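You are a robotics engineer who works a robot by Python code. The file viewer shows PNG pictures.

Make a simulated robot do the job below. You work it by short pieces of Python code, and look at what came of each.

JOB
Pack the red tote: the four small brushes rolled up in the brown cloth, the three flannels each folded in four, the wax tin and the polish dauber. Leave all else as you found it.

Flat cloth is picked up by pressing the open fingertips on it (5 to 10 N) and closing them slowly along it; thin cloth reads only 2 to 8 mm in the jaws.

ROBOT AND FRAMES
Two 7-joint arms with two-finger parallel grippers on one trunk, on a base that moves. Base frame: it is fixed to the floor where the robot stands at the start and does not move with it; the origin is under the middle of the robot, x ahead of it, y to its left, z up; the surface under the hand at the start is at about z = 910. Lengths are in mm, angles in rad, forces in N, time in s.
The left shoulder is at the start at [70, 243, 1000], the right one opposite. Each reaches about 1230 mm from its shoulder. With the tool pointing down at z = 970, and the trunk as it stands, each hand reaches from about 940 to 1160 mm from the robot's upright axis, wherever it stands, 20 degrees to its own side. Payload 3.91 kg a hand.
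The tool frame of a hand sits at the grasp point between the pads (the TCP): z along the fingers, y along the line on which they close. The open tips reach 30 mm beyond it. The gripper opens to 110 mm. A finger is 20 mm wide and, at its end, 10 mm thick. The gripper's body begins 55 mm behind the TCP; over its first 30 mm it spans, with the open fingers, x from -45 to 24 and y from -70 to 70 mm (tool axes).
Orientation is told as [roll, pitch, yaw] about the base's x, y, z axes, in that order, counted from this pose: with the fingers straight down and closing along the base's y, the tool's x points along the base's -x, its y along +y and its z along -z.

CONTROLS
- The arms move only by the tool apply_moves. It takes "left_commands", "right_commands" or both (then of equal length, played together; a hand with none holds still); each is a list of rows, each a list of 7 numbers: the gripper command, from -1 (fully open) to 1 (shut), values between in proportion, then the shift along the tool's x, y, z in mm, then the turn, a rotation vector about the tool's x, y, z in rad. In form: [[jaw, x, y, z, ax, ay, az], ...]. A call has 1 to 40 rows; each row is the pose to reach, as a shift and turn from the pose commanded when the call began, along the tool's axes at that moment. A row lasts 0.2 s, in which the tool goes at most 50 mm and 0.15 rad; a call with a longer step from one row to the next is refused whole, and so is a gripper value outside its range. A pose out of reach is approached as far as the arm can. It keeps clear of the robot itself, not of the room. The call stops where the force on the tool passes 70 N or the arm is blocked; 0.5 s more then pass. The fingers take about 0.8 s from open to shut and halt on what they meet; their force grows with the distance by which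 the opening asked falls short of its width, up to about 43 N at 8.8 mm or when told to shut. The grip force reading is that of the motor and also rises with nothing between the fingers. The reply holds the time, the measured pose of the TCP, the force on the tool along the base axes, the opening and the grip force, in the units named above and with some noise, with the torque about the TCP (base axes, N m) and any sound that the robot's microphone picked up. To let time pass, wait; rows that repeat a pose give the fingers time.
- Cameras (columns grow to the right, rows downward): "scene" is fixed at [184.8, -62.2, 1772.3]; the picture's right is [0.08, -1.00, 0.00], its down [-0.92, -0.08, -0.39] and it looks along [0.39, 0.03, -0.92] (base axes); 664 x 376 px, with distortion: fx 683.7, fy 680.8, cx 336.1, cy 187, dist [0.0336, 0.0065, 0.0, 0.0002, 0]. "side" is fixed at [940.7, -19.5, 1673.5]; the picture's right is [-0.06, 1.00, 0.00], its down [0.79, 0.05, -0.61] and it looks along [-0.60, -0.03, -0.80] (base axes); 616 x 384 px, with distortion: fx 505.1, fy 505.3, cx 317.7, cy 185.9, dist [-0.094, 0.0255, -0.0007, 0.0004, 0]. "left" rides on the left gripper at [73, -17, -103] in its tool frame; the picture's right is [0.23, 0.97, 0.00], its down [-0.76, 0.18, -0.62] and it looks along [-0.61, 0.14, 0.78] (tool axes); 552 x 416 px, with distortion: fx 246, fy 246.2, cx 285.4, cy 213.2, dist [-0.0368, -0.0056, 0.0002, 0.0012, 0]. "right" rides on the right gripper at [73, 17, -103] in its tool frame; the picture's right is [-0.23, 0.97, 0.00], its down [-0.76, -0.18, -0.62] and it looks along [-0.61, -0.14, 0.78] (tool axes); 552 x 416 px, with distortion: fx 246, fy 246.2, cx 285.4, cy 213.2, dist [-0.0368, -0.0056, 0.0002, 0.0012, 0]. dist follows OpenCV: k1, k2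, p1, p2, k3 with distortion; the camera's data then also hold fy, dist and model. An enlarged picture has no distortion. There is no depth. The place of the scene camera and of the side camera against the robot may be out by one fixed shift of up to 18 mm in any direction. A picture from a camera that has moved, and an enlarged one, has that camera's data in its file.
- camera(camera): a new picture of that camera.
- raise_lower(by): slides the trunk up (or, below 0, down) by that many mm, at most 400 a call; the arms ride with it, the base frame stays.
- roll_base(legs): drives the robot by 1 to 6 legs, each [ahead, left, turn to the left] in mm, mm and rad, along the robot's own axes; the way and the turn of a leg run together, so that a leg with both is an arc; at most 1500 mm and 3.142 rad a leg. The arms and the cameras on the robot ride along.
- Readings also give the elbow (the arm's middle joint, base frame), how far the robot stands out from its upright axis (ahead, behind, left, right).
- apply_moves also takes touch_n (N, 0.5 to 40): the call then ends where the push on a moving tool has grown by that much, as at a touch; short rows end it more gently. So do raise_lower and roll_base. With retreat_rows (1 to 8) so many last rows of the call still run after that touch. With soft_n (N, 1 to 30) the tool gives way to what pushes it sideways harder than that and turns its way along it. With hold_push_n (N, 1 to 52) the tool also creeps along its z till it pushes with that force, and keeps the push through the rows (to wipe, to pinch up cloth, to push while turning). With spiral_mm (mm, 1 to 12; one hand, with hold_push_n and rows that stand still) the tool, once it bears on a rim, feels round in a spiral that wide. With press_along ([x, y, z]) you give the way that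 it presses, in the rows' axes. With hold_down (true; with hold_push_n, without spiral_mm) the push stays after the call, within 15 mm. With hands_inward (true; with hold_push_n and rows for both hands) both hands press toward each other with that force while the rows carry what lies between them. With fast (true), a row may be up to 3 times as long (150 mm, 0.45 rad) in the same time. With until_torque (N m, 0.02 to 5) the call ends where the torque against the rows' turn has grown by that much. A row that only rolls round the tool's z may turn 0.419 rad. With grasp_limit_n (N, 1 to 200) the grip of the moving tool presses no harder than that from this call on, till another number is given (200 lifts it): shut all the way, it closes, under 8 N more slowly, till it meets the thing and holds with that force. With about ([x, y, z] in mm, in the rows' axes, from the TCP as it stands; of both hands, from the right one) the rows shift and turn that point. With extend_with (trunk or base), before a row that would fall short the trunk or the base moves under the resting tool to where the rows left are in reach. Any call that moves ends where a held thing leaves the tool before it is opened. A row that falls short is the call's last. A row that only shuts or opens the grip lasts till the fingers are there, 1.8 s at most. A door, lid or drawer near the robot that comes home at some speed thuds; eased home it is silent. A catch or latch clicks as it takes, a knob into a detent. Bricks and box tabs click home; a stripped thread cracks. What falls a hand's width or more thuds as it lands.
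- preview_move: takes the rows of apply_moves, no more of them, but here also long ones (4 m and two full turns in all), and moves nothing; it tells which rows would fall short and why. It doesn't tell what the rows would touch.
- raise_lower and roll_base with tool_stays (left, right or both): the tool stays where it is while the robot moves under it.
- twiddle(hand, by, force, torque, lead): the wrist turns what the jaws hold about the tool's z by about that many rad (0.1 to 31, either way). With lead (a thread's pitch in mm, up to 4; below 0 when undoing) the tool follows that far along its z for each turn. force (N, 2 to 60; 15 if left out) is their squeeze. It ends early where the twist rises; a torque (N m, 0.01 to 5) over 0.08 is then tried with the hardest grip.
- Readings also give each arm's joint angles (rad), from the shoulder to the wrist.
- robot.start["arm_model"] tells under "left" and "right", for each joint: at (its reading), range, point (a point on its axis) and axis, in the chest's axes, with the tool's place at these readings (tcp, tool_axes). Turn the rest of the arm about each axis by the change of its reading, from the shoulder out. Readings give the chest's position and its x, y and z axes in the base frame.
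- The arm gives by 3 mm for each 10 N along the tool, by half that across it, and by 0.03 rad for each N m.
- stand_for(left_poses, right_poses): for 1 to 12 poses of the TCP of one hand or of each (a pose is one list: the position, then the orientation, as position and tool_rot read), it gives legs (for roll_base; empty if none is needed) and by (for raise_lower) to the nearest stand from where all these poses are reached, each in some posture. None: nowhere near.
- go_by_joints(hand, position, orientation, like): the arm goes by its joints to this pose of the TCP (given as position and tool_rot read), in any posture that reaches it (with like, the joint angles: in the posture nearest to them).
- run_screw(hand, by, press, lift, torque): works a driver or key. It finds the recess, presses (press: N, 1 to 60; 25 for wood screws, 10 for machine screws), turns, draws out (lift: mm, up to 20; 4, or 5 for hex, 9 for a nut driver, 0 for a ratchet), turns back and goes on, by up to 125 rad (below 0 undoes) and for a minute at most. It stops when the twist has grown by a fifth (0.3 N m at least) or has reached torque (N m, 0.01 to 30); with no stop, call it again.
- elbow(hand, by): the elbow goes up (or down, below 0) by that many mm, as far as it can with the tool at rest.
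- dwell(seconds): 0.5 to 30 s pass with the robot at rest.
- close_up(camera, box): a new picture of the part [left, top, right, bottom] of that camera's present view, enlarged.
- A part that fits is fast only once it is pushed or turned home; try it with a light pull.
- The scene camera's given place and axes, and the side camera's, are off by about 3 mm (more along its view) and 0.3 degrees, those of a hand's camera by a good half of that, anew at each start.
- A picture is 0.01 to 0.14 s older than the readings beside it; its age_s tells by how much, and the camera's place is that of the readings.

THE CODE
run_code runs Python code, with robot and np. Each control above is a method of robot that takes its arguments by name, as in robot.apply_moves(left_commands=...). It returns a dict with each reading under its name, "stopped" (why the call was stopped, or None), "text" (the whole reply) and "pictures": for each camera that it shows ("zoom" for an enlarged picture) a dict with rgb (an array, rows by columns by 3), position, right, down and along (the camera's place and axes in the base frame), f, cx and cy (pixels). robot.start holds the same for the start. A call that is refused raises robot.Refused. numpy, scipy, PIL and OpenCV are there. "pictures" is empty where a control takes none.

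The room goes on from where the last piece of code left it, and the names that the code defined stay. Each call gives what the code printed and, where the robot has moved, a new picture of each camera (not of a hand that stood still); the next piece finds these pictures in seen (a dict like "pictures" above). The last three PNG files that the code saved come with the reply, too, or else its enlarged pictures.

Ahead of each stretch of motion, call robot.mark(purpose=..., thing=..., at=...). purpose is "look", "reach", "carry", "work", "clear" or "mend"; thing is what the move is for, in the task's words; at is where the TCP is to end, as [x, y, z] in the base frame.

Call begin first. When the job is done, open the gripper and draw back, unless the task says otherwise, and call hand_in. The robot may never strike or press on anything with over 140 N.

Request:
begin()

```text
The code runs in /workdir/runs/start0.
time_s: 0.0
left_position: [592.3, 246.5, 1149.5]
left_tool_rot: [0.0, 0.002, -0.002]
left_contact_force: [0.0, 0.0, 0.0]
left_ft_torque: [0.0, 0.0, 0.0]
left_opening: 110.0
left_finger_force: 0.0
left_joint angles: [2.44, 0.932, -1.913, 2.019, -0.967, 1.695, -2.105]
left_elbow: [306.0, 656.0, 1260.0]
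right_position: [661.9, -331.1, 1094.6]
right_tool_rot: [0.0, 0.002, 0.0]
right_contact_force: [0.0, 0.0, 0.0]
right_ft_torque: [0.0, 0.0, 0.0]
right_opening: 110.0
right_finger_force: 0.1
right_joint angles: [2.313, 1.018, -1.925, 1.923, -1.126, 1.712, -2.272]
right_elbow: [310.0, -685.0, 1202.0]
trunk travel left (down, up): [-445.0, 495.0]
robot x, y, heading: [0.1, -3.3, 0.003]
stands out: [720.0, 270.0, 750.0, 780.0]
chest position: [7.6, -0.4, 999.2]
chest axes: [[1.0, 0.0, -0.0076], [0.0, 1.0, 0.0004], [0.0076, -0.0004, 1.0]]
at 0 s; pictures: scene, right, left, side
```

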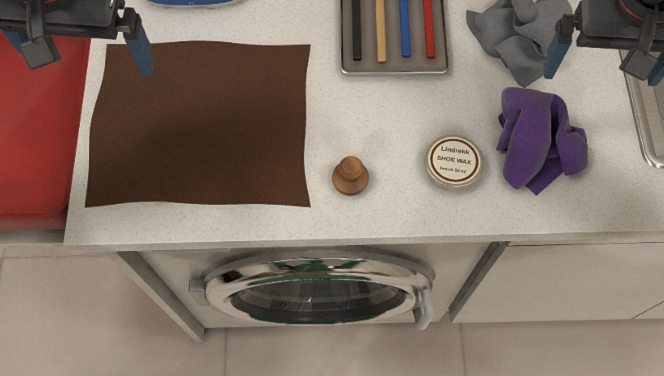

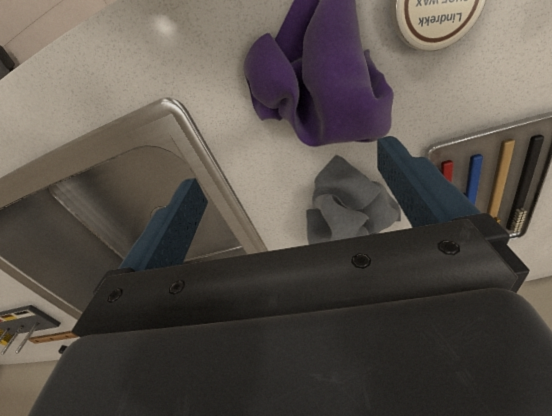

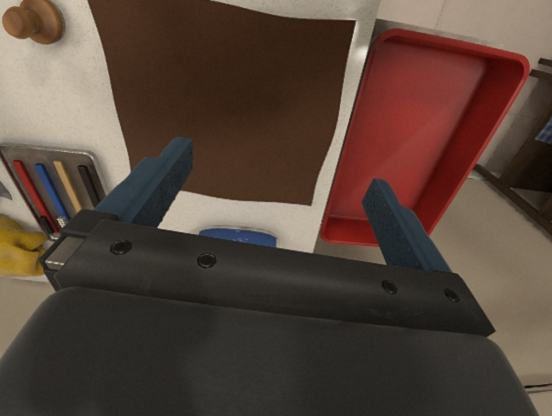

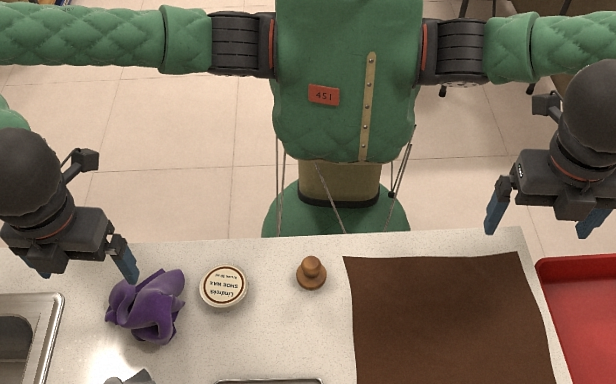

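```python
import numpy as np, cv2, json
from PIL import Image
print(robot.start.keys())
for k,v in robot.start['pictures'].items():
    print(k, {a:(b if a!='rgb' else b.shape) for a,b in v.items()})
print(robot.start['arm_model'])
print([m for m in dir(robot) if not m.startswith('_')])
for k,v in robot.start['pictures'].items():
    im=Image.fromarray(v['rgb']); im=im.resize((im.width*2,im.height*2),Image.LANCZOS); 
    if k!='side': im.save(f's_{k}.png')
```

```text
dict_keys(['stopped', 'text', 'time_s', 'left_position', 'left_tool_rot', 'left_contact_force', 'left_ft_torque', 'left_opening', 'left_finger_force', 'left_joint angles', 'left_elbow', 'right_position', 'right_tool_rot', 'right_contact_force', 'right_ft_torque', 'right_opening', 'right_finger_force', 'right_joint angles', 'right_elbow', 'trunk travel left (down, up)', 'robot x, y, heading', 'stands out', 'chest position', 'chest axes', 'pictures', 'arm_model'])
scene {'position': array([ 184.8,  -62.2, 1772.3]), 'right': array([ 0.0819, -0.9966,  0.    ]), 'down': array([-0.9166, -0.0753, -0.3925]), 'along': array([ 0.3912,  0.0322, -0.9197]), 'f': 683.7, 'cx': 336.1, 'cy': 187.0, 'fy': 680.8, 'dist': array([0.0336, 0.0065, 0.    , 0.0002, 0.    ]), 'model': 'radial', 'age_s': 0.112, 'rgb': (376, 664, 3)}
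right {'position': array([ 588.7, -314.6, 1197.2]), 'right': array([ 0.2281,  0.9737, -0.0018]), 'down': array([ 0.7627, -0.1776,  0.622 ]), 'along': array([ 0.6053, -0.1433, -0.7831]), 'f': 246.0, 'cx': 285.4, 'cy': 213.2, 'fy': 246.2, 'dist': array([-0.0368, -0.0056,  0.0002,  0.0012,  0.    ]), 'model': 'radial', 'age_s': 0.117, 'rgb': (416, 552, 3)}
left {'position': array([ 520.3,  230.8, 1253.3]), 'right': array([-2.254e-01,  9.743e-01, -7.000e-04]), 'down': array([0.7632, 0.1771, 0.6214]), 'along': array([ 0.6056,  0.1395, -0.7835]), 'f': 246.0, 'cx': 285.4, 'cy': 213.2, 'fy': 246.2, 'dist': array([-0.0368, -0.0056,  0.0002,  0.0012,  0.    ]), 'model': 'radial', 'age_s': 0.106, 'rgb': (416, 552, 3)}
side {'position': array([ 940.7,  -19.5, 1673.5]), 'right': array([-0.0567,  0.9984,  0.    ]), 'down': array([ 0.7943,  0.0451, -0.6059]), 'along': array([-0.6049, -0.0343, -0.7956]), 'f': 505.1, 'cx': 317.7, 'cy': 185.9, 'fy': 505.3, 'dist': array([-0.094 ,  0.0255, -0.0007,  0.0004,  0.    ]), 'model': 'radial', 'age_s': 0.108, 'rgb': (384, 616, 3)}
{'left': {'at': [2.4398, 0.93166, -1.91288, 2.019, -0.96761, 1.69524, -2.10539], 'range': [[-1.15192, 2.96706], [-0.40143, 2.56563], [-2.56563, 2.56563], [0.03491, 2.51327], [-2.86234, 2.86234], [-2.00713, 2.00713], [-3.00197, 3.00197]], 'point': [[62.4, 156.3, 1.1], [62.4, 242.9, 1.1], [124.3, 373.2, 75.4], [296.3, 656.2, 262.4], [401.4, 537.6, 304.7], [572.1, 247.7, 349.6], [572.9, 247.6, 294.6]], 'axis': [[0.0, -1.0, 0.0004], [-0.7685, 0.0003, 0.6398], [-0.3816, -0.8028, -0.4581], [0.5517, 0.1997, -0.8098], [-0.503, 0.8542, -0.132], [0.8609, 0.5087, 0.0116], [-0.014, 0.0009, 0.9999]], 'slides': [False, False, False, False, False, False, False], 'tcp': [574.8, 247.5, 159.6], 'tool_axes': [[-0.9999, 0.0009, -0.014], [0.001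, 1.0, -0.0009], [0.014, -0.0009, -0.9999]]}, 'right': {'at': [2.31326, 1.01823, -1.92492, 1.92353, -1.12504, 1.71182, -2.27294], 'range': [[-1.15192, 2.96706], [-0.40143, 2.56563], [-2.56563, 2.56563], [0.03491, 2.51327], [-2.86234, 2.86234], [-2.00713, 2.00713], [-3.00197, 3.00197]], 'point': [[62.4, -155.4, 1.3], [62.4, -242.1, 1.3], [124.7, -380.1, 59.4], [300.5, -684.0, 205.8], [426.2, -586.6, 245.7], [642.6, -329.9, 296.2], [643.3, -330.0, 241.2]], 'axis': [[0.0, -1.0, 0.0004], [0.6817, -0.0003, -0.7316], [0.384, -0.8511, 0.3581], [-0.4234, 0.1824, 0.8874], [0.6374, 0.7561, 0.1487], [-0.7634, 0.6458, -0.0112], [0.0138, -0.0009, -0.9999]], 'slides': [False, False, False, False, False, False, False], 'tcp': [645.2, -330.1, 106.2], 'tool_axes': [[-0.9999, -0.0001, -0.0138], [0.0, 1.0, -0.0009], [0.0138, -0.0009, -0.9999]]}}
['Refused', 'start']
at 0 s; pictures: s_scene.png, s_right.png, s_left.png
```

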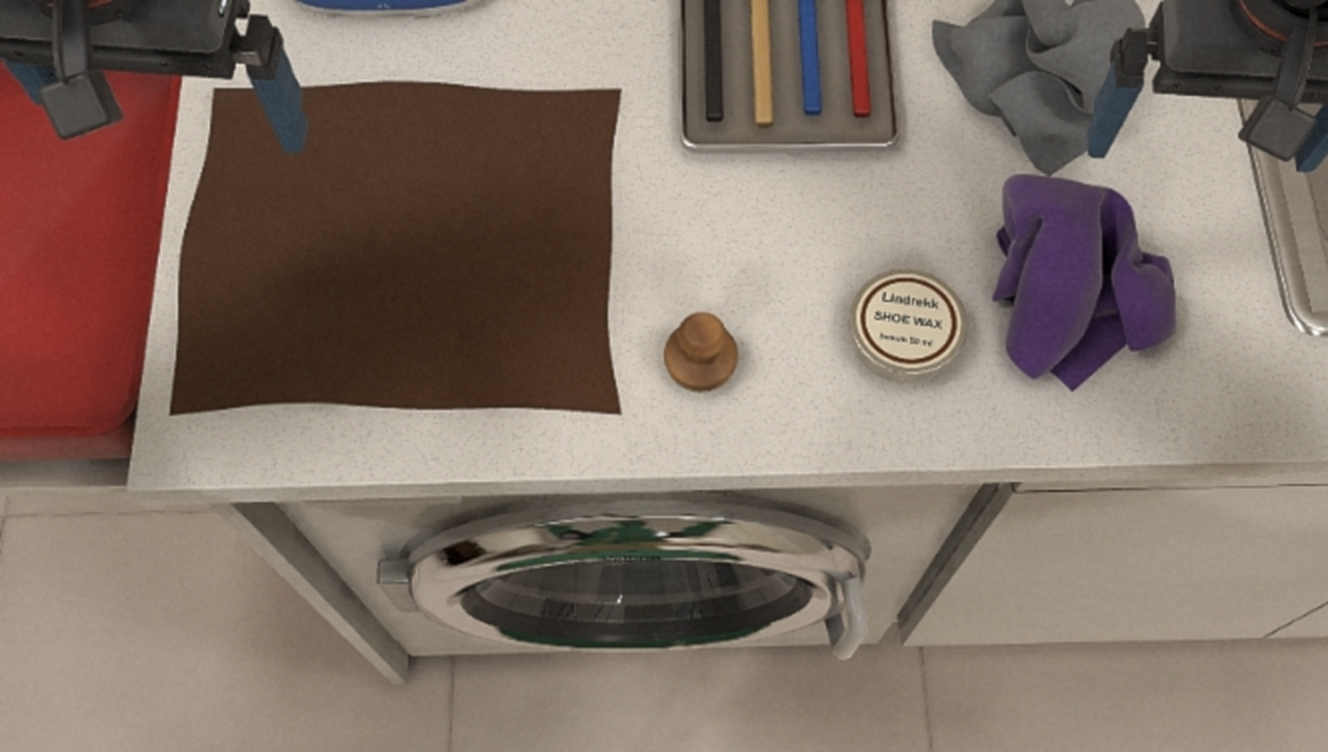

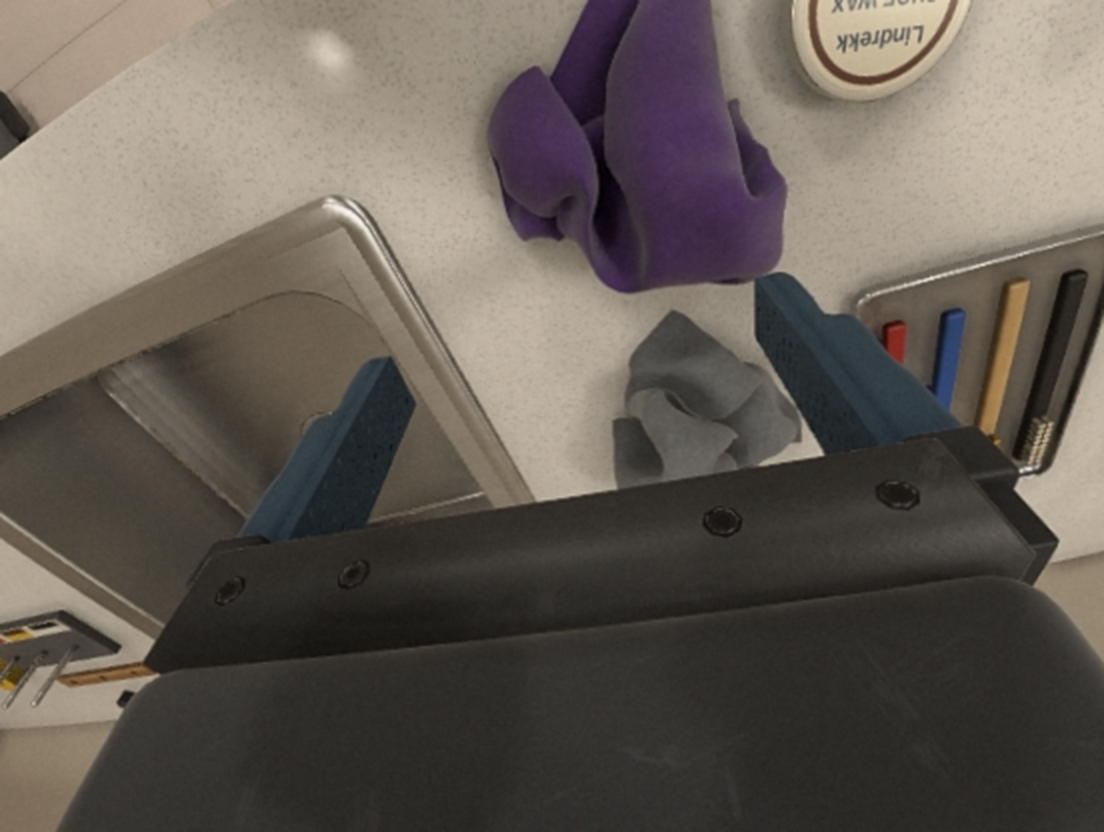

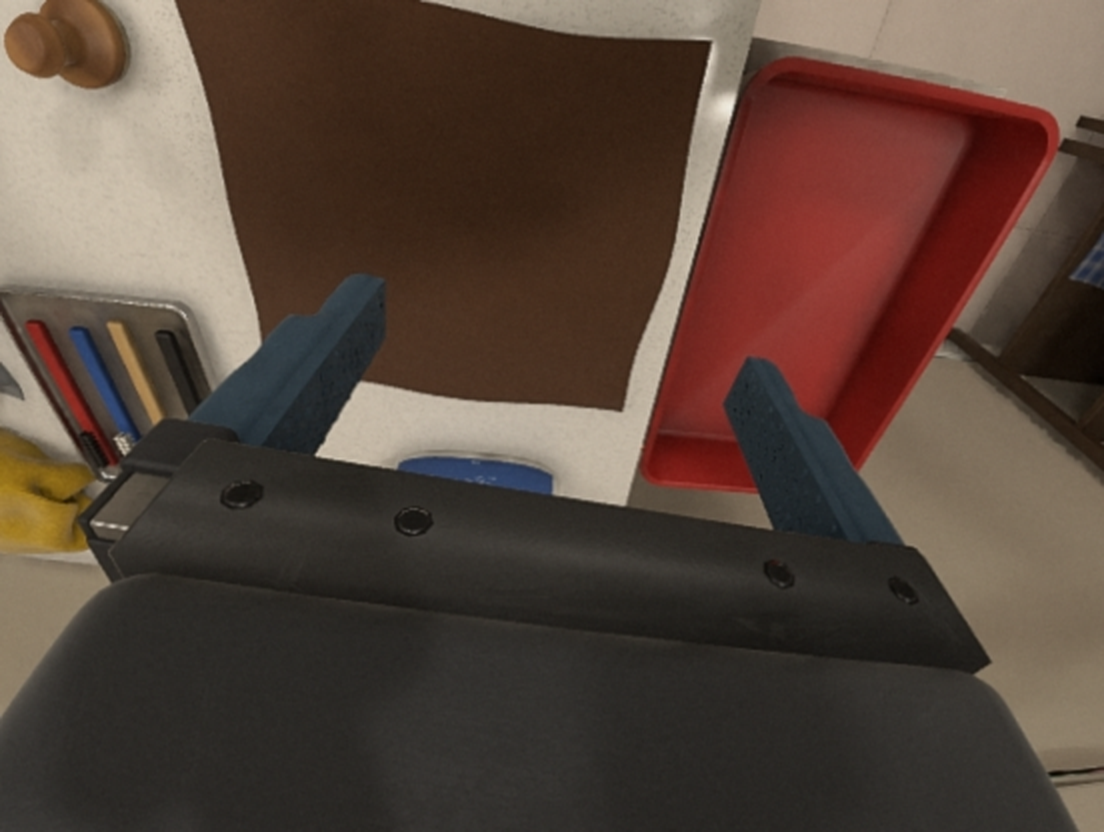

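```python
from scipy.spatial.transform import Rotation as Rot
from PIL import ImageDraw
def camK(c):
    return c['f'], c.get('fy',c['f']), c['cx'], c['cy'], np.array(c.get('dist',[0,0,0,0,0]),float)
def proj(c,P):
    P=np.asarray(P,float); d=P-np.array(c['position'])
    X=d@np.array(c['right']);Y=d@np.array(c['down']);Z=d@np.array(c['along'])
    fx,fy,cx,cy,k=camK(c)
    x=X/Z;y=Y/Z;r2=x*x+y*y
    rad=1+k[0]*r2+k[1]*r2*r2+k[4]*r2**3
    xd=x*rad+2*k[2]*x*y+k[3]*(r2+2*x*x); yd=y*rad+k[2]*(r2+2*y*y)+2*k[3]*x*y
    u=fx*xd+cx; v=fy*yd+cy
    bad=(Z<=1)|(r2>3.2)
    u=np.where(bad,-1e4,u); v=np.where(bad,-1e4,v)
    return np.stack([u,v],-1)
def ray(c,u,v):
    fx,fy,cx,cy,k=camK(c)
    p=cv2.undistortPointsIter(np.array([[[u,v]]],float),np.array([[fx,0,cx],[0,fy,cy],[0,0,1.]]),k,None,None,(3,50,1e-8))[0,0]
    d=p[0]*np.array(c['right'])+p[1]*np.array(c['down'])+np.array(c['along'])
    return d/np.linalg.norm(d)
def unp(c,u,v,z=910):
    d=ray(c,u,v);o=np.array(c['position']); return o+d*(z-o[2])/d[2]
def tri(*obs):
    A=np.zeros((3,3));b=np.zeros(3)
    for c,u,v in obs:
        d=ray(c,u,v);M=np.eye(3)-np.outer(d,d);A+=M;b+=M@np.array(c['position'])
    P=np.linalg.solve(A,b)
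    res=[np.linalg.norm(np.cross(P-np.array(c['position']),ray(c,u,v))) for c,u,v in obs]
    return P.round(1),np.round(res,1)
def ortho(c,xr=(400,1100),yr=(-650,700),z=910,s=1.0,grid=50,name=None,gain=1.0):
    # image: up=+x, left=+y
    xs=np.arange(xr[1],xr[0],-1/s); ys=np.arange(yr[1],yr[0],-1/s)
    Y,X=np.meshgrid(ys,xs); P=np.stack([X,Y,np.full_like(X,z)],-1)
    uv=proj(c,P).astype(np.float32)
    im=cv2.remap(np.ascontiguousarray(c['rgb']),uv[...,0],uv[...,1],cv2.INTER_CUBIC)
    if gain!=1: im=np.clip(255*(im/255.)**(1/gain),0,255).astype(np.uint8)
    raw=im.copy()
    if grid:
        I=Image.fromarray(im);D=ImageDraw.Draw(I,'RGBA')
        for x in range(int(np.ceil(xr[0]/grid))*grid,xr[1]+1,grid):
            r=(xr[1]-x)*s; D.line([(0,r),(I.width,r)],fill=(0,255,255,70)); D.text((2,r+1),str(x),fill=(255,255,0,255))
        for y in range(int(np.ceil(yr[0]/grid))*grid,yr[1]+1,grid):
            q=(yr[1]-y)*s; D.line([(q,0),(q,I.height)],fill=(0,255,255,70)); D.text((q+2,2),str(y),fill=(255,255,0,255))
        im=np.array(I)
    if name: Image.fromarray(im).save(name)
    return raw
S0=robot.start['pictures']
ortho(S0['scene'],name='o1.png');ortho(S0['left'],xr=(400,1200),name='o2.png');ortho(S0['right'],xr=(400,1200),yr=(-750,400),name='o3.png');
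```

```text
at 0 s; pictures: o1.png, o2.png, o3.png
```

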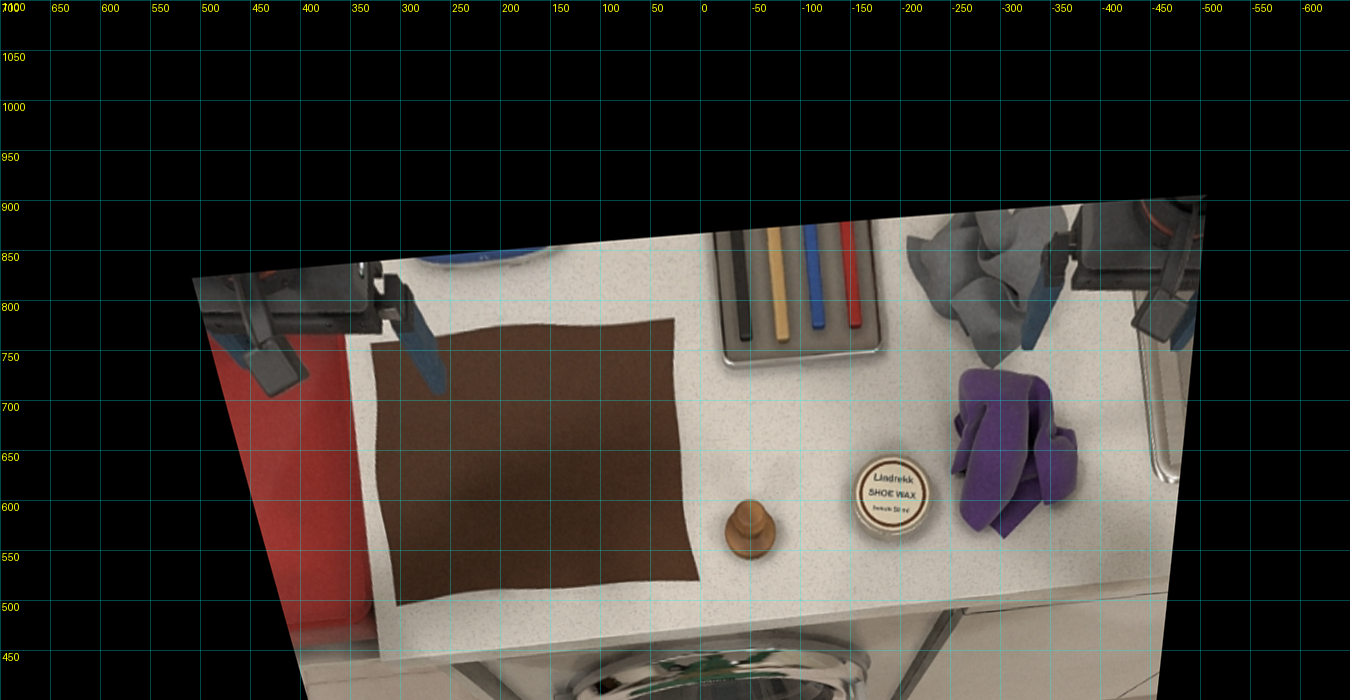

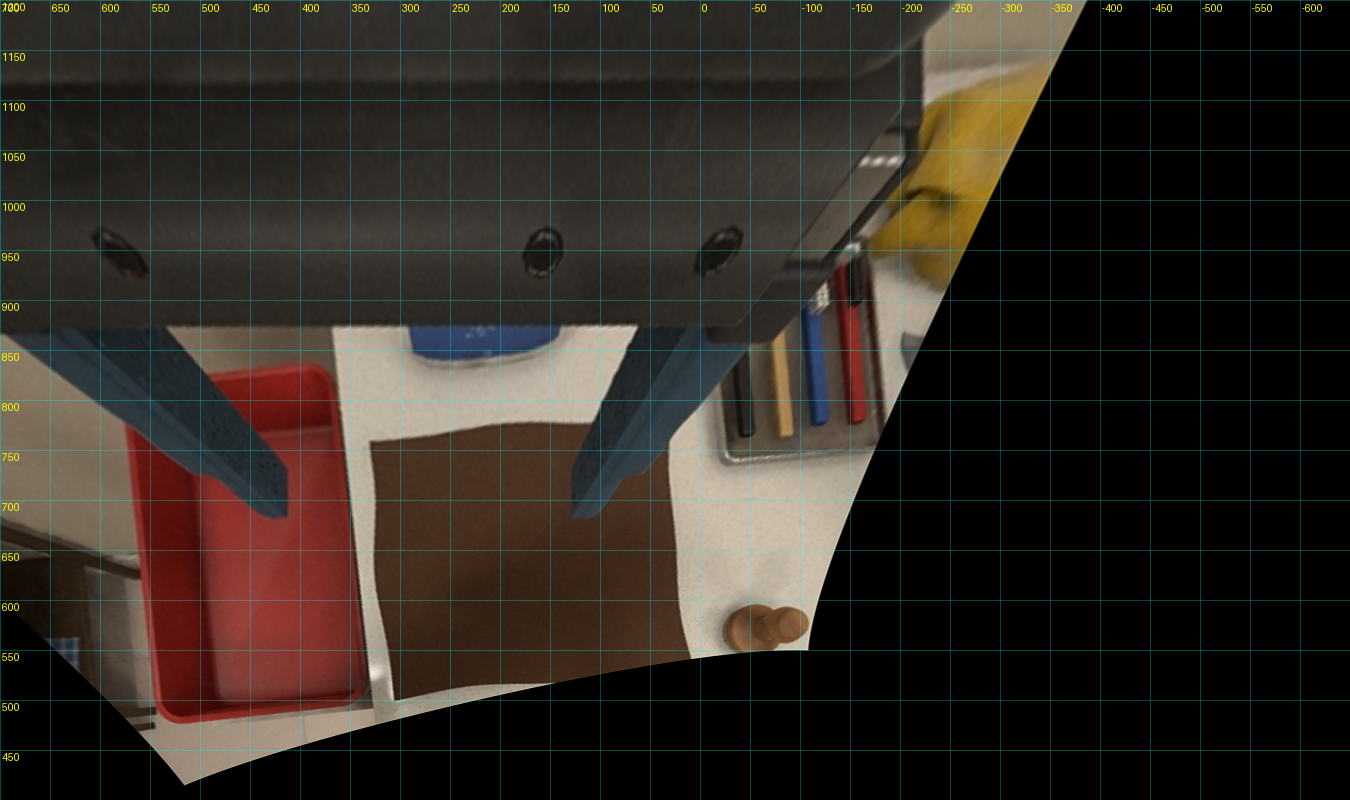

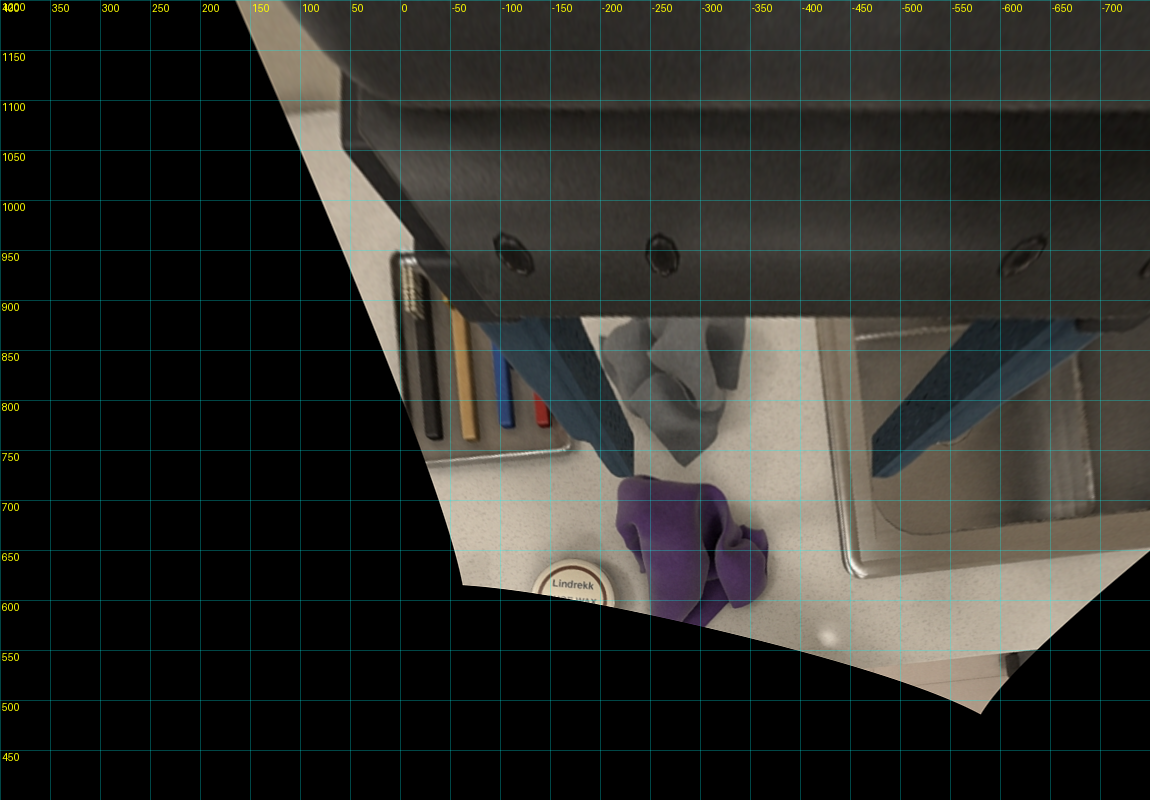

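```python
def cu(cam,box,name=None):
    r=robot.close_up(camera=cam,box=list(box)); z=r['pictures']['zoom']
    if name: Image.fromarray(z['rgb']).save(name)
    return z
z1=cu('left',(0,120,140,290),'a.png'); print({a:(b if a!='rgb' else b.shape) for a,b in z1.items()})
z2=cu('right',(400,100,552,260),'b.png')
z3=cu('left',(290,10,552,270),'c.png')
```

```text
{'position': array([ 520.3,  230.8, 1253.3]), 'right': array([-2.254e-01,  9.743e-01, -7.000e-04]), 'down': array([0.7632, 0.1771, 0.6214]), 'along': array([ 0.6056,  0.1395, -0.7835]), 'f': 552.7, 'cx': 773.2, 'cy': 229.4, 'age_s': 0.106, 'rgb': (417, 552, 3)}
at 0 s; pictures: a.png, b.png, c.png
```

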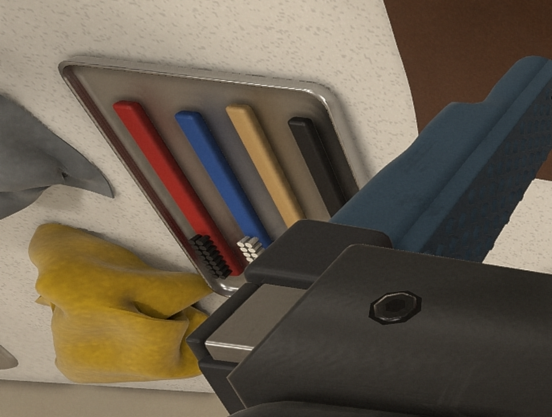

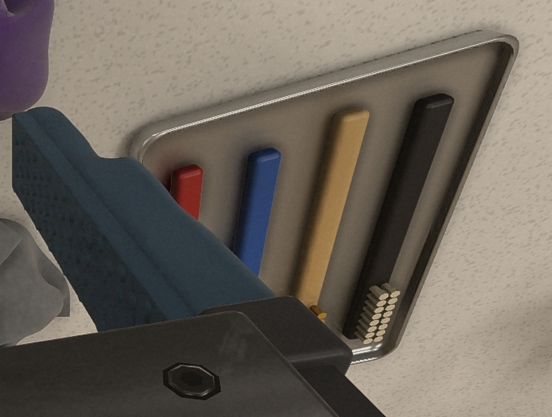

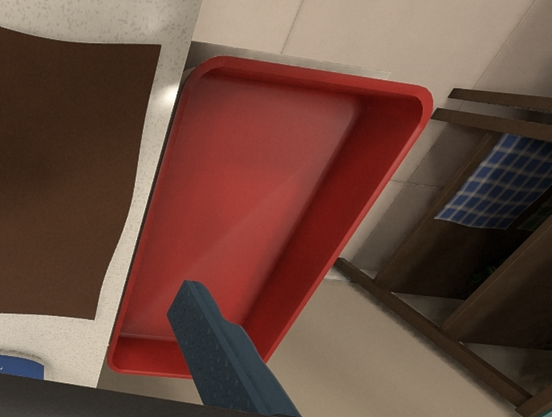

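```python
z4=cu('scene',(450,0,650,210),'a.png')
z5=cu('side',(80,230,350,384),'b.png')
z6=cu('scene',(310,110,500,220),'c.png')
```

```text
at 0 s; pictures: a.png, b.png, c.png
```

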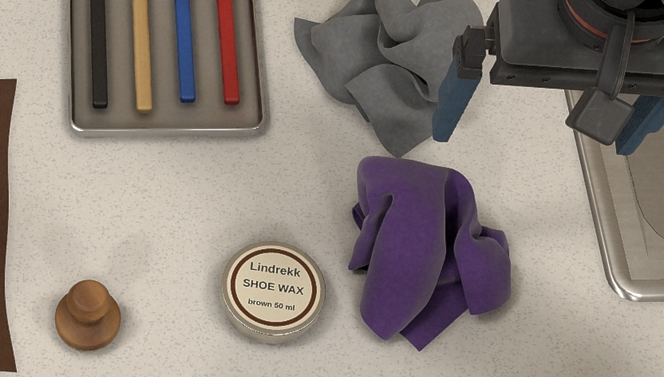

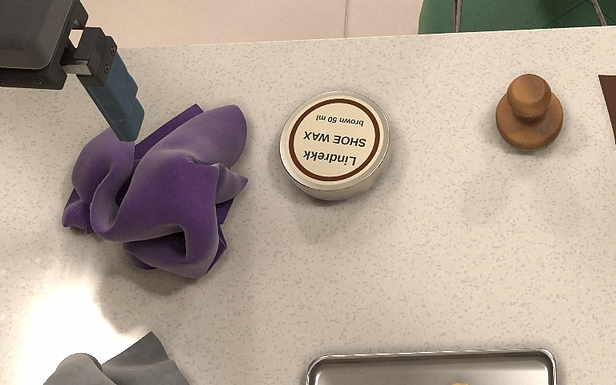

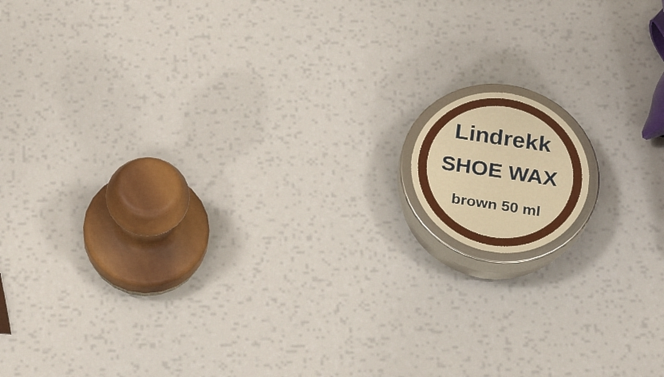

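```python
L={'red':(124,103),'blue':(187,113),'tan':(239,106),'black':(300,120)}
R={'red':(187,167),'blue':(265,150),'tan':(352,111),'black':(434,96)}
Sc={'red':(232,99),'blue':(187,96),'tan':(145,105),'black':(100,102)}
for k in L:
    print(k,tri((z1,*L[k]),(z2,*R[k])), unp(z4,*Sc[k],920).round(1))
print('tray corner', tri((z1,62,65),(z2,135,135)), tri((z1,325,90),(z2,515,38)))
print('cloth corners left cam', [unp(S0['left'],*p).round(1) for p in [(355.5,21),(311,205)]])
print('cloth corners scene', [unp(S0['scene'],*p).round(1) for p in [(85,207),(106.5,44),(310.5,44.5),(310.5,207)]])
print('cloth corners side', [unp(S0['side'],*p).round(1) for p in [(517,251.5),(343,256)]])
za=cu('side',(470,215,616,384),'a.png'); zb=cu('scene',(0,130,140,260),'b.png'); zc=cu('left',(350,10,550,110),'c.png')
```

```text
red (array([ 771.1, -147.9,  917.5]), array([1.5, 1.5])) [ 769.9 -154.6  920. ]
blue (array([ 770.3, -111.2,  917. ]), array([1.4, 1.4])) [ 769.8 -117.5  920. ]
tan (array([757.5, -76. , 916.9]), array([1., 1.])) [758.1 -83.4 920. ]
black (array([759.2, -40. , 916.4]), array([1.5, 1.5])) [758.  -46.4 920. ]
tray corner (array([ 749.7, -174.5,  915.9]), array([3.1, 3.1])) (array([734.7, -18.3, 917.1]), array([1., 1.]))
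cloth corners left cam [array([500.4, 306.3, 910. ]), array([757.9, 331.1, 910. ])]
cloth corners scene [array([494.5, 303. , 910. ]), array([756.5, 329.9, 910. ]), array([781.5,  25.5, 910. ]), array([5.193e+02, 1.000e-01, 9.100e+02])]
cloth corners side [array([484.9, 304.7, 910. ]), array([ 5.092e+02, -3.000e-01,  9.100e+02])]
at 0 s; pictures: a.png, b.png, c.png
```

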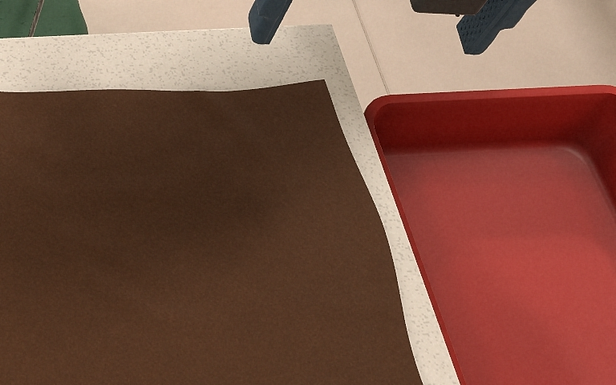

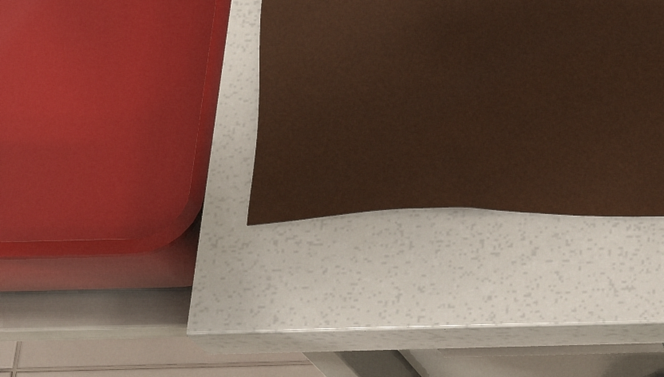

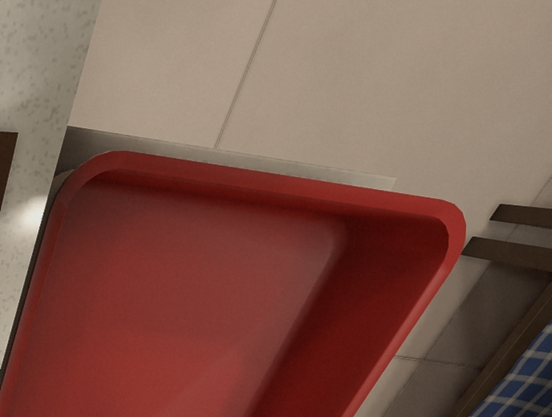

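```python
OFF={'scene':np.array([3,4.5,0.]),'side':np.array([13,3.5,0.])}
def fix(c,cam):
    c=dict(c); c['position']=np.array(c['position'])+OFF.get(cam,0); return c
zaf,zbf=fix(za,'side'),fix(zb,'scene')
print('rim NR',tri((zaf,372,102),(zbf,185,243),(zc,88,160)))
print('counter corner',tri((zaf,331,25),(zbf,188,333)))
print('floor NL',tri((zaf,580,152),(zc,335,228)))
for z in (910,890,870,850):
    print(z,[unp(z3,*p,z).round(0) for p in [(203,60),(428,90),(110,370)]], unp(zaf,612,87,z).round(0))
for z in (820,800,780,760):
    print(z,[unp(z3,*p,z).round(0) for p in [(360,101),(180,335),(122,334)]], unp(zaf,580,152,z).round(0),unp(zaf,390,153,z).round(0))
print('tin',tri((fix(z6,'scene'),500,172),(fix(z5,'side'),334,141)))
print('dauber',tri((fix(z6,'scene'),148,190),(fix(z5,'side'),529,90)), tri((fix(z6,'scene'),148,190),(S0['left'],13,21)))
```

```text
rim NR (array([498.1, 353.5, 877.4]), array([3.8, 3.8, 1.7]))
counter corner (array([442.8, 324.3, 907.7]), array([0.4, 0.4]))
floor NL (array([490.7, 562.7, 795. ]), array([4.7, 4.7]))
910 [array([501., 342., 910.]), array([478., 527., 910.]), array([836., 378., 910.])] [491. 536. 910.]
890 [array([500., 348., 890.]), array([475., 544., 890.]), array([854., 386., 890.])] [479. 550. 890.]
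870 [array([499., 355., 870.]), array([473., 561., 870.]), array([873., 395., 870.])] [466. 565. 870.]
850 [array([498., 361., 850.]), array([470., 579., 850.]), array([891., 403., 850.])] [454. 579. 850.]
820 [array([490., 544., 820.]), array([820., 499., 820.]), array([839., 409., 820.])] [502. 552. 820.] [512. 390. 820.]
800 [array([489., 559., 800.]), array([834., 512., 800.]), array([854., 418., 800.])] [491. 565. 800.] [502. 399. 800.]
780 [array([487., 573., 780.]), array([848., 524., 780.]), array([868., 426., 780.])] [481. 578. 780.] [492. 409. 780.]
760 [array([486., 588., 760.]), array([862., 536., 760.]), array([883., 434., 760.])] [470. 592. 760.] [481. 418. 760.]
tin (array([ 599.3, -187.1,  929.7]), array([1.9, 1.9]))
dauber (array([565.7, -47.3, 959.6]), array([1.2, 1.2])) (array([566.7, -46.1, 957.8]), array([0.2, 0.2]))
at 0 s; pictures: none, as the robot has not moved
```

```python
print('black far',unp(z2,352,333,917).round(1),'red far',unp(z1,238,266,917).round(1))
ortho(z1,xr=(720,980),yr=(-200,20),z=917,s=3,grid=20,name='a.png');ortho(z2,xr=(720,980),yr=(-200,20),z=917,s=3,grid=20,name='b.png');
R0=np.diag([-1.,1,-1])
def RM(rpy): return Rot.from_euler('xyz',rpy).as_matrix()@R0
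def RPY(M): return Rot.from_matrix(M@R0.T).as_euler('xyz')
ST={'r':robot.start}
JAW={'left':110.,'right':110.}
def pose(h):
    r=ST['r']; return np.array(r[h+'_position'],float), RM(r[h+'_tool_rot'])
def upd(r,show=True):
    ST['r']={**ST['r'],**{k:v for k,v in r.items() if k!='pictures'}}
    ST['pics']=r.get('pictures',{})
    if show:
        s=f"t={r['time_s']} stop={r['stopped']}"
        for h in('left','right'):
            if h+'_position' in r:
                s+=f"\n {h}: {r[h+'_position']} rot {r[h+'_tool_rot']} F {r[h+'_contact_force']} open {r[h+'_opening']} grip {r[h+'_finger_force']}"
        print(s)
        for ln in r['text'].split('\n'):
            if any(w in ln.lower() for w in('sound','heard','short','thud','click','note','warn')): print('  !',ln)
    return r
def g(o): return float(np.clip(1-o/55.,-1,1))
def torows(h,traj):
    p0,M0=pose(h); rows=[]
    for p,M,o in traj:
        rows.append([g(o),*(M0.T@(np.array(p)-p0)),*Rot.from_matrix(M0.T@M).as_rotvec()])
    return [[float(x) for x in r] for r in rows]
from scipy.spatial.transform import Slerp
from scipy.ndimage import gaussian_filter1d
def W(p=None,rpy=None,o=None): return (None if p is None else np.array(p,float), None if rpy is None else (np.array(rpy,float) if np.ndim(rpy)==2 else RM(rpy)), o)
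def plan(wl=None,wr=None,v=42.,w=0.13,blend=0.6,minrows=None,jawrate=45.):
    # waypoint lists (same length if both); returns per-hand trajectories of rows
    H={h:x for h,x in(('left',wl),('right',wr)) if x}
    n=max(len(x) for x in H.values()); K={}
    for h,x in H.items():
        p,M=pose(h);o=JAW[h];k=[(p,M,o)]
        for i in range(n):
            a=x[i] if i<len(x) else (None,None,None)
            p=p if a[0] is None else a[0];M=M if a[1] is None else a[1];o=o if a[2] is None else a[2]
            k.append((p,M,o))
        K[h]=k
    vs=np.broadcast_to(v,(n,)); T=[0]
    for i in range(n):
        d=0.5
        for k in K.values():
            d=max(d,np.linalg.norm(k[i+1][0]-k[i][0])/vs[i],Rot.from_matrix(k[i][1].T@k[i+1][1]).magnitude()/w,abs(k[i+1][2]-k[i][2])/jawrate)
        if minrows is not None: d=max(d,np.broadcast_to(minrows,(n,))[i])
        T.append(T[-1]+d)
    T=np.array(T); pad=2*blend; N=int(np.ceil(T[-1]+2*pad-1e-6)); sub=20
    T=T*(N-2*pad)/T[-1]
    ts=np.arange(0,N*sub+1)/sub-pad; tc=np.clip(ts,0,T[-1]); out={}
    for h,k in K.items():
        P=np.array([np.interp(tc,T,[a[0][j] for a in k]) for j in range(3)]).T
        O=np.interp(tc,T,[a[2] for a in k])
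        Q=Slerp(T,Rot.from_matrix([a[1] for a in k]))(tc).as_quat()
        for i in range(1,len(Q)):
            if Q[i]@Q[i-1]<0: Q[i]*=-1
        if blend>0:
            P=gaussian_filter1d(P,blend*sub,axis=0,mode='nearest');Q=gaussian_filter1d(Q,blend*sub,axis=0,mode='nearest')
        tr=[(P[i*sub],Rot.from_quat(Q[i*sub]).as_matrix(),O[i*sub]) for i in range(1,N+1)]
        tr[-1]=k[-1]; out[h]=tr
    return out
def run(tr,show=True,**kw):
    n=len(next(iter(tr.values()))); i=0
    while i<n:
        j=n if n-i<=40 else i+min(40,(n-i+1)//2 if n-i<=80 else 40)
        r=robot.apply_moves(**{h+'_commands':torows(h,t[i:j]) for h,t in tr.items()},**kw)
        for h,t in tr.items(): JAW[h]=t[j-1][2]
        upd(r,show and (j==n or bool(r['stopped'])))
        if r['stopped']: break
        i=j
    return r
def go(wl=None,wr=None,v=42.,w=0.13,blend=0.6,minrows=None,jawrate=45.,show=True,**kw):
    return run(plan(wl,wr,v,w,blend,minrows,jawrate),show,**kw)
def prev(wl=None,wr=None):
    kw={}
    for h,x in(('left',wl),('right',wr)):
        if x: kw[h+'_commands']=torows(h,[(a[0],a[1],110 if a[2] is None else a[2]) for a in x])
    r=robot.preview_move(**kw); print(r['text']); return r
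TH=0.095
r=prev([W((560,310,1000),(0,0,TH)),W((560,310,940),(0,0,TH)),W((560,310,940),(0,0,TH))],[W((720,100,1050),(0,0,TH)),W((720,322,1000),(0,0,TH)),W((720,322,940),(0,0,TH))])
print(r.keys())
```

```text
black far [914.  -27.8 917. ] red far [ 916.8 -128.4  917. ]
every row is in reach
dict_keys(['stopped', 'text', 'every row is in reach', 'pictures'])
at 0 s; pictures: scene, side, a.png, b.png
```

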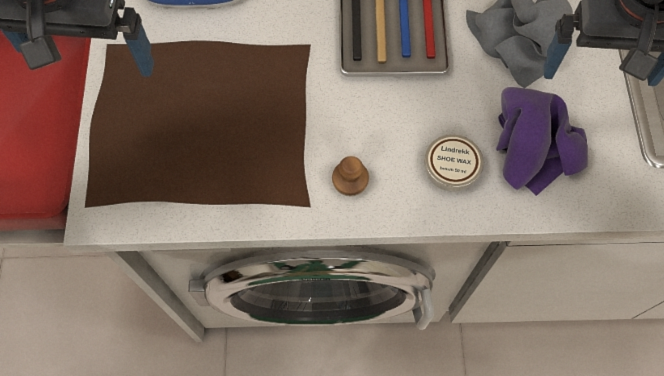

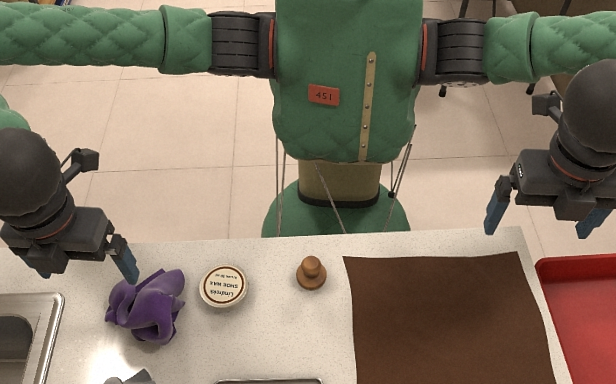

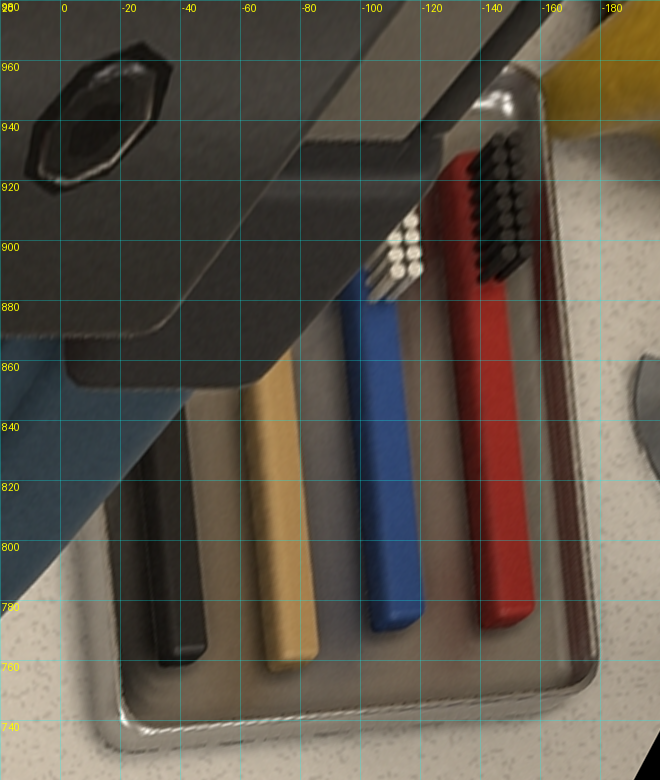

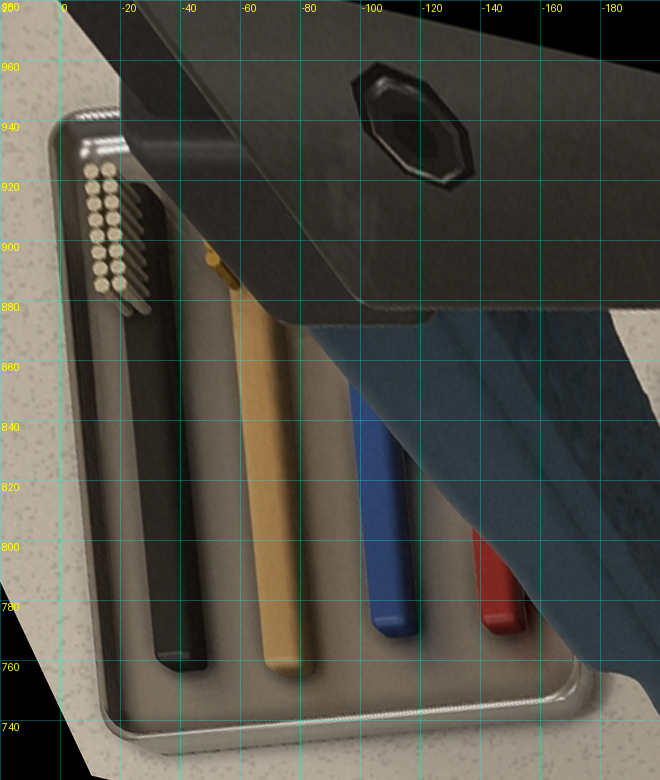

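```python
TH=0.09
robot.mark(purpose='reach',thing='black and tan small brushes',at=[842,-52,940])
r=go(wl=[W((800,-10,1050),(0,0,TH),56),W((842,-52,985),(0,0,TH),56)],v=[45,35])
print(r['text'])
zl=cu('left',(150,60,420,260),'a.png')
ortho(ST['pics']['left'],xr=(720,980),yr=(-200,40),z=917,s=3,grid=20,name='b.png');
```

```text
t=3.8 stop=None
 left: [840.9, -50.6, 986.8] rot [-0.004, -0.002, 0.087] F [-0.1, 0.1, 0.0] open 57.0 grip 0.1
 right: [662.1, -331.6, 1094.5] rot [0.0, 0.002, 0.0] F [-0.1, 0.2, -0.3] open 110.0 grip 0.0
time_s: 3.8
left_position: [840.9, -50.6, 986.8]
left_tool_rot: [-0.004, -0.002, 0.087]
left_contact_force: [-0.1, 0.1, 0.0]
left_ft_torque: [-0.01, -0.02, 0.01]
left_opening: 57.0
left_finger_force: 0.1
left_joint angles: [2.068, 0.281, -1.96, 1.433, -1.066, 1.414, -2.033]
left_elbow: [542.0, 359.0, 1240.0]
right_position: [662.1, -331.6, 1094.5]
right_tool_rot: [0.0, 0.002, 0.0]
right_contact_force: [-0.1, 0.2, -0.3]
right_ft_torque: [-0.04, -0.01, 0.0]
right_opening: 110.0
right_finger_force: 0.0
right_joint angles: [2.316, 1.016, -1.923, 1.927, -1.122, 1.714, -2.267]
right_elbow: [310.0, -684.0, 1204.0]
left joints allow a turn about the tool's z of: [1.047, -5.411]
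trunk travel left (down, up): [-445.0, 495.0]
robot x, y, heading: [0.1, -3.3, 0.003]
stands out: [900.0, 270.0, 450.0, 780.0]
chest position: [9.6, -2.8, 999.0]
chest axes: [[1.0, 0.0, -0.0096], [0.0, 1.0, 0.0028], [0.0096, -0.0028, 1.0]]
Traceback (most recent call last):
  File "code8", line 7, in <module>
    ortho(ST['pics']['left'],xr=(720,980),yr=(-200,40),z=917,s=3,grid=20,name='b.png');
          ~~~~~~~~~~^^^^^^^^
KeyError: 'left'
at 4 s; pictures: scene, left, side, a.png
```

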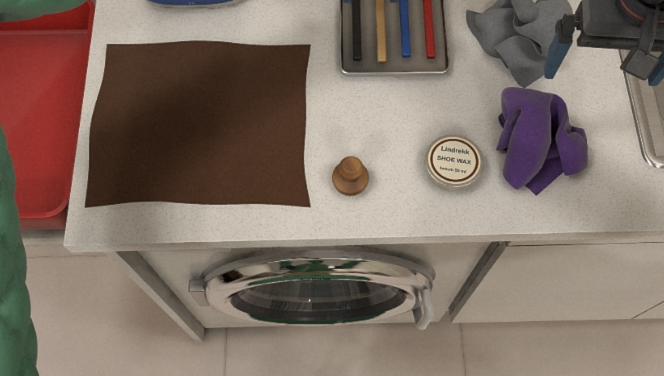

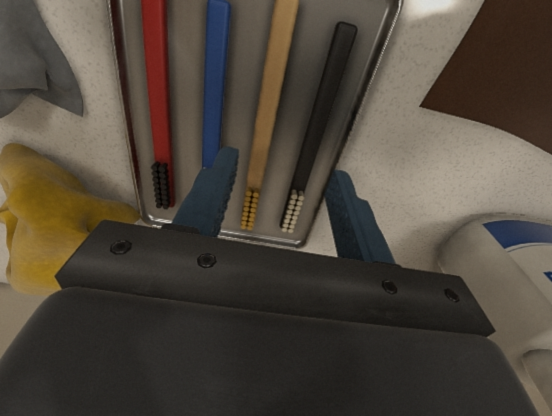

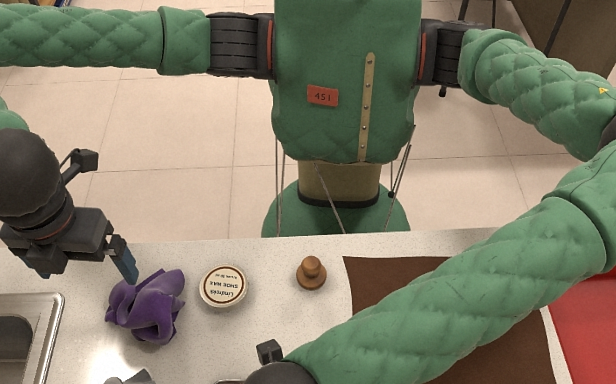

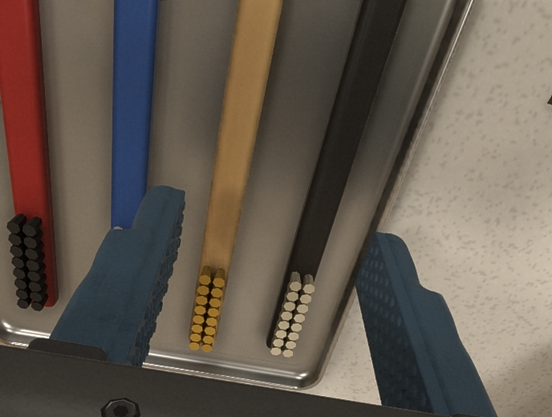

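```python
def cam(c):
    p=robot.camera(camera=c)['pictures'][c]
    return fix(p,c) if c in OFF else p
def tips(h,z=30):
    p,M=pose(h);o=ST['r'][h+'_opening'];out=[]
    for s in(1,-1):
        out.append([p+M@np.array([x,s*y,z]) for x,y in[(10,o/2),(-10,o/2),(-10,o/2+10),(10,o/2+10)]])
    return out
def overlay(c,polys,name,sc=2):
    I=Image.fromarray(c['rgb']);I=I.resize((I.width*sc,I.height*sc),Image.LANCZOS);D=ImageDraw.Draw(I)
    for P in polys:
        uv=(proj(c,np.array(P))+.5)*sc-.5; D.line([tuple(a) for a in uv]+[tuple(uv[0])],fill=(0,255,0))
    I.save(name)
T=tips('left'); overlay(zl,T+[[q-[0,0,q[2]-917] for q in t] for t in T],'a.png')
cl=cam('left')
ortho(cl,xr=(720,980),yr=(-200,40),z=917,s=3,grid=20,name='b.png');
print(tri((cl,346,24),(z2,434,96),(z1,300,120)))
print('cloth corner',tri((cl,420.5,107),(fix(S0['scene'],'scene'),310.5,44.5)),unp(cl,420.5,107,908))
```

```text
(array([759.8, -40.1, 916. ]), array([0.7, 1.9, 1.3]))
cloth corner (array([785.6,  30.9, 910. ]), array([1.2, 1.2])) [786.44369899  33.22736422 908.        ]
at 4 s; pictures: a.png, b.png
```

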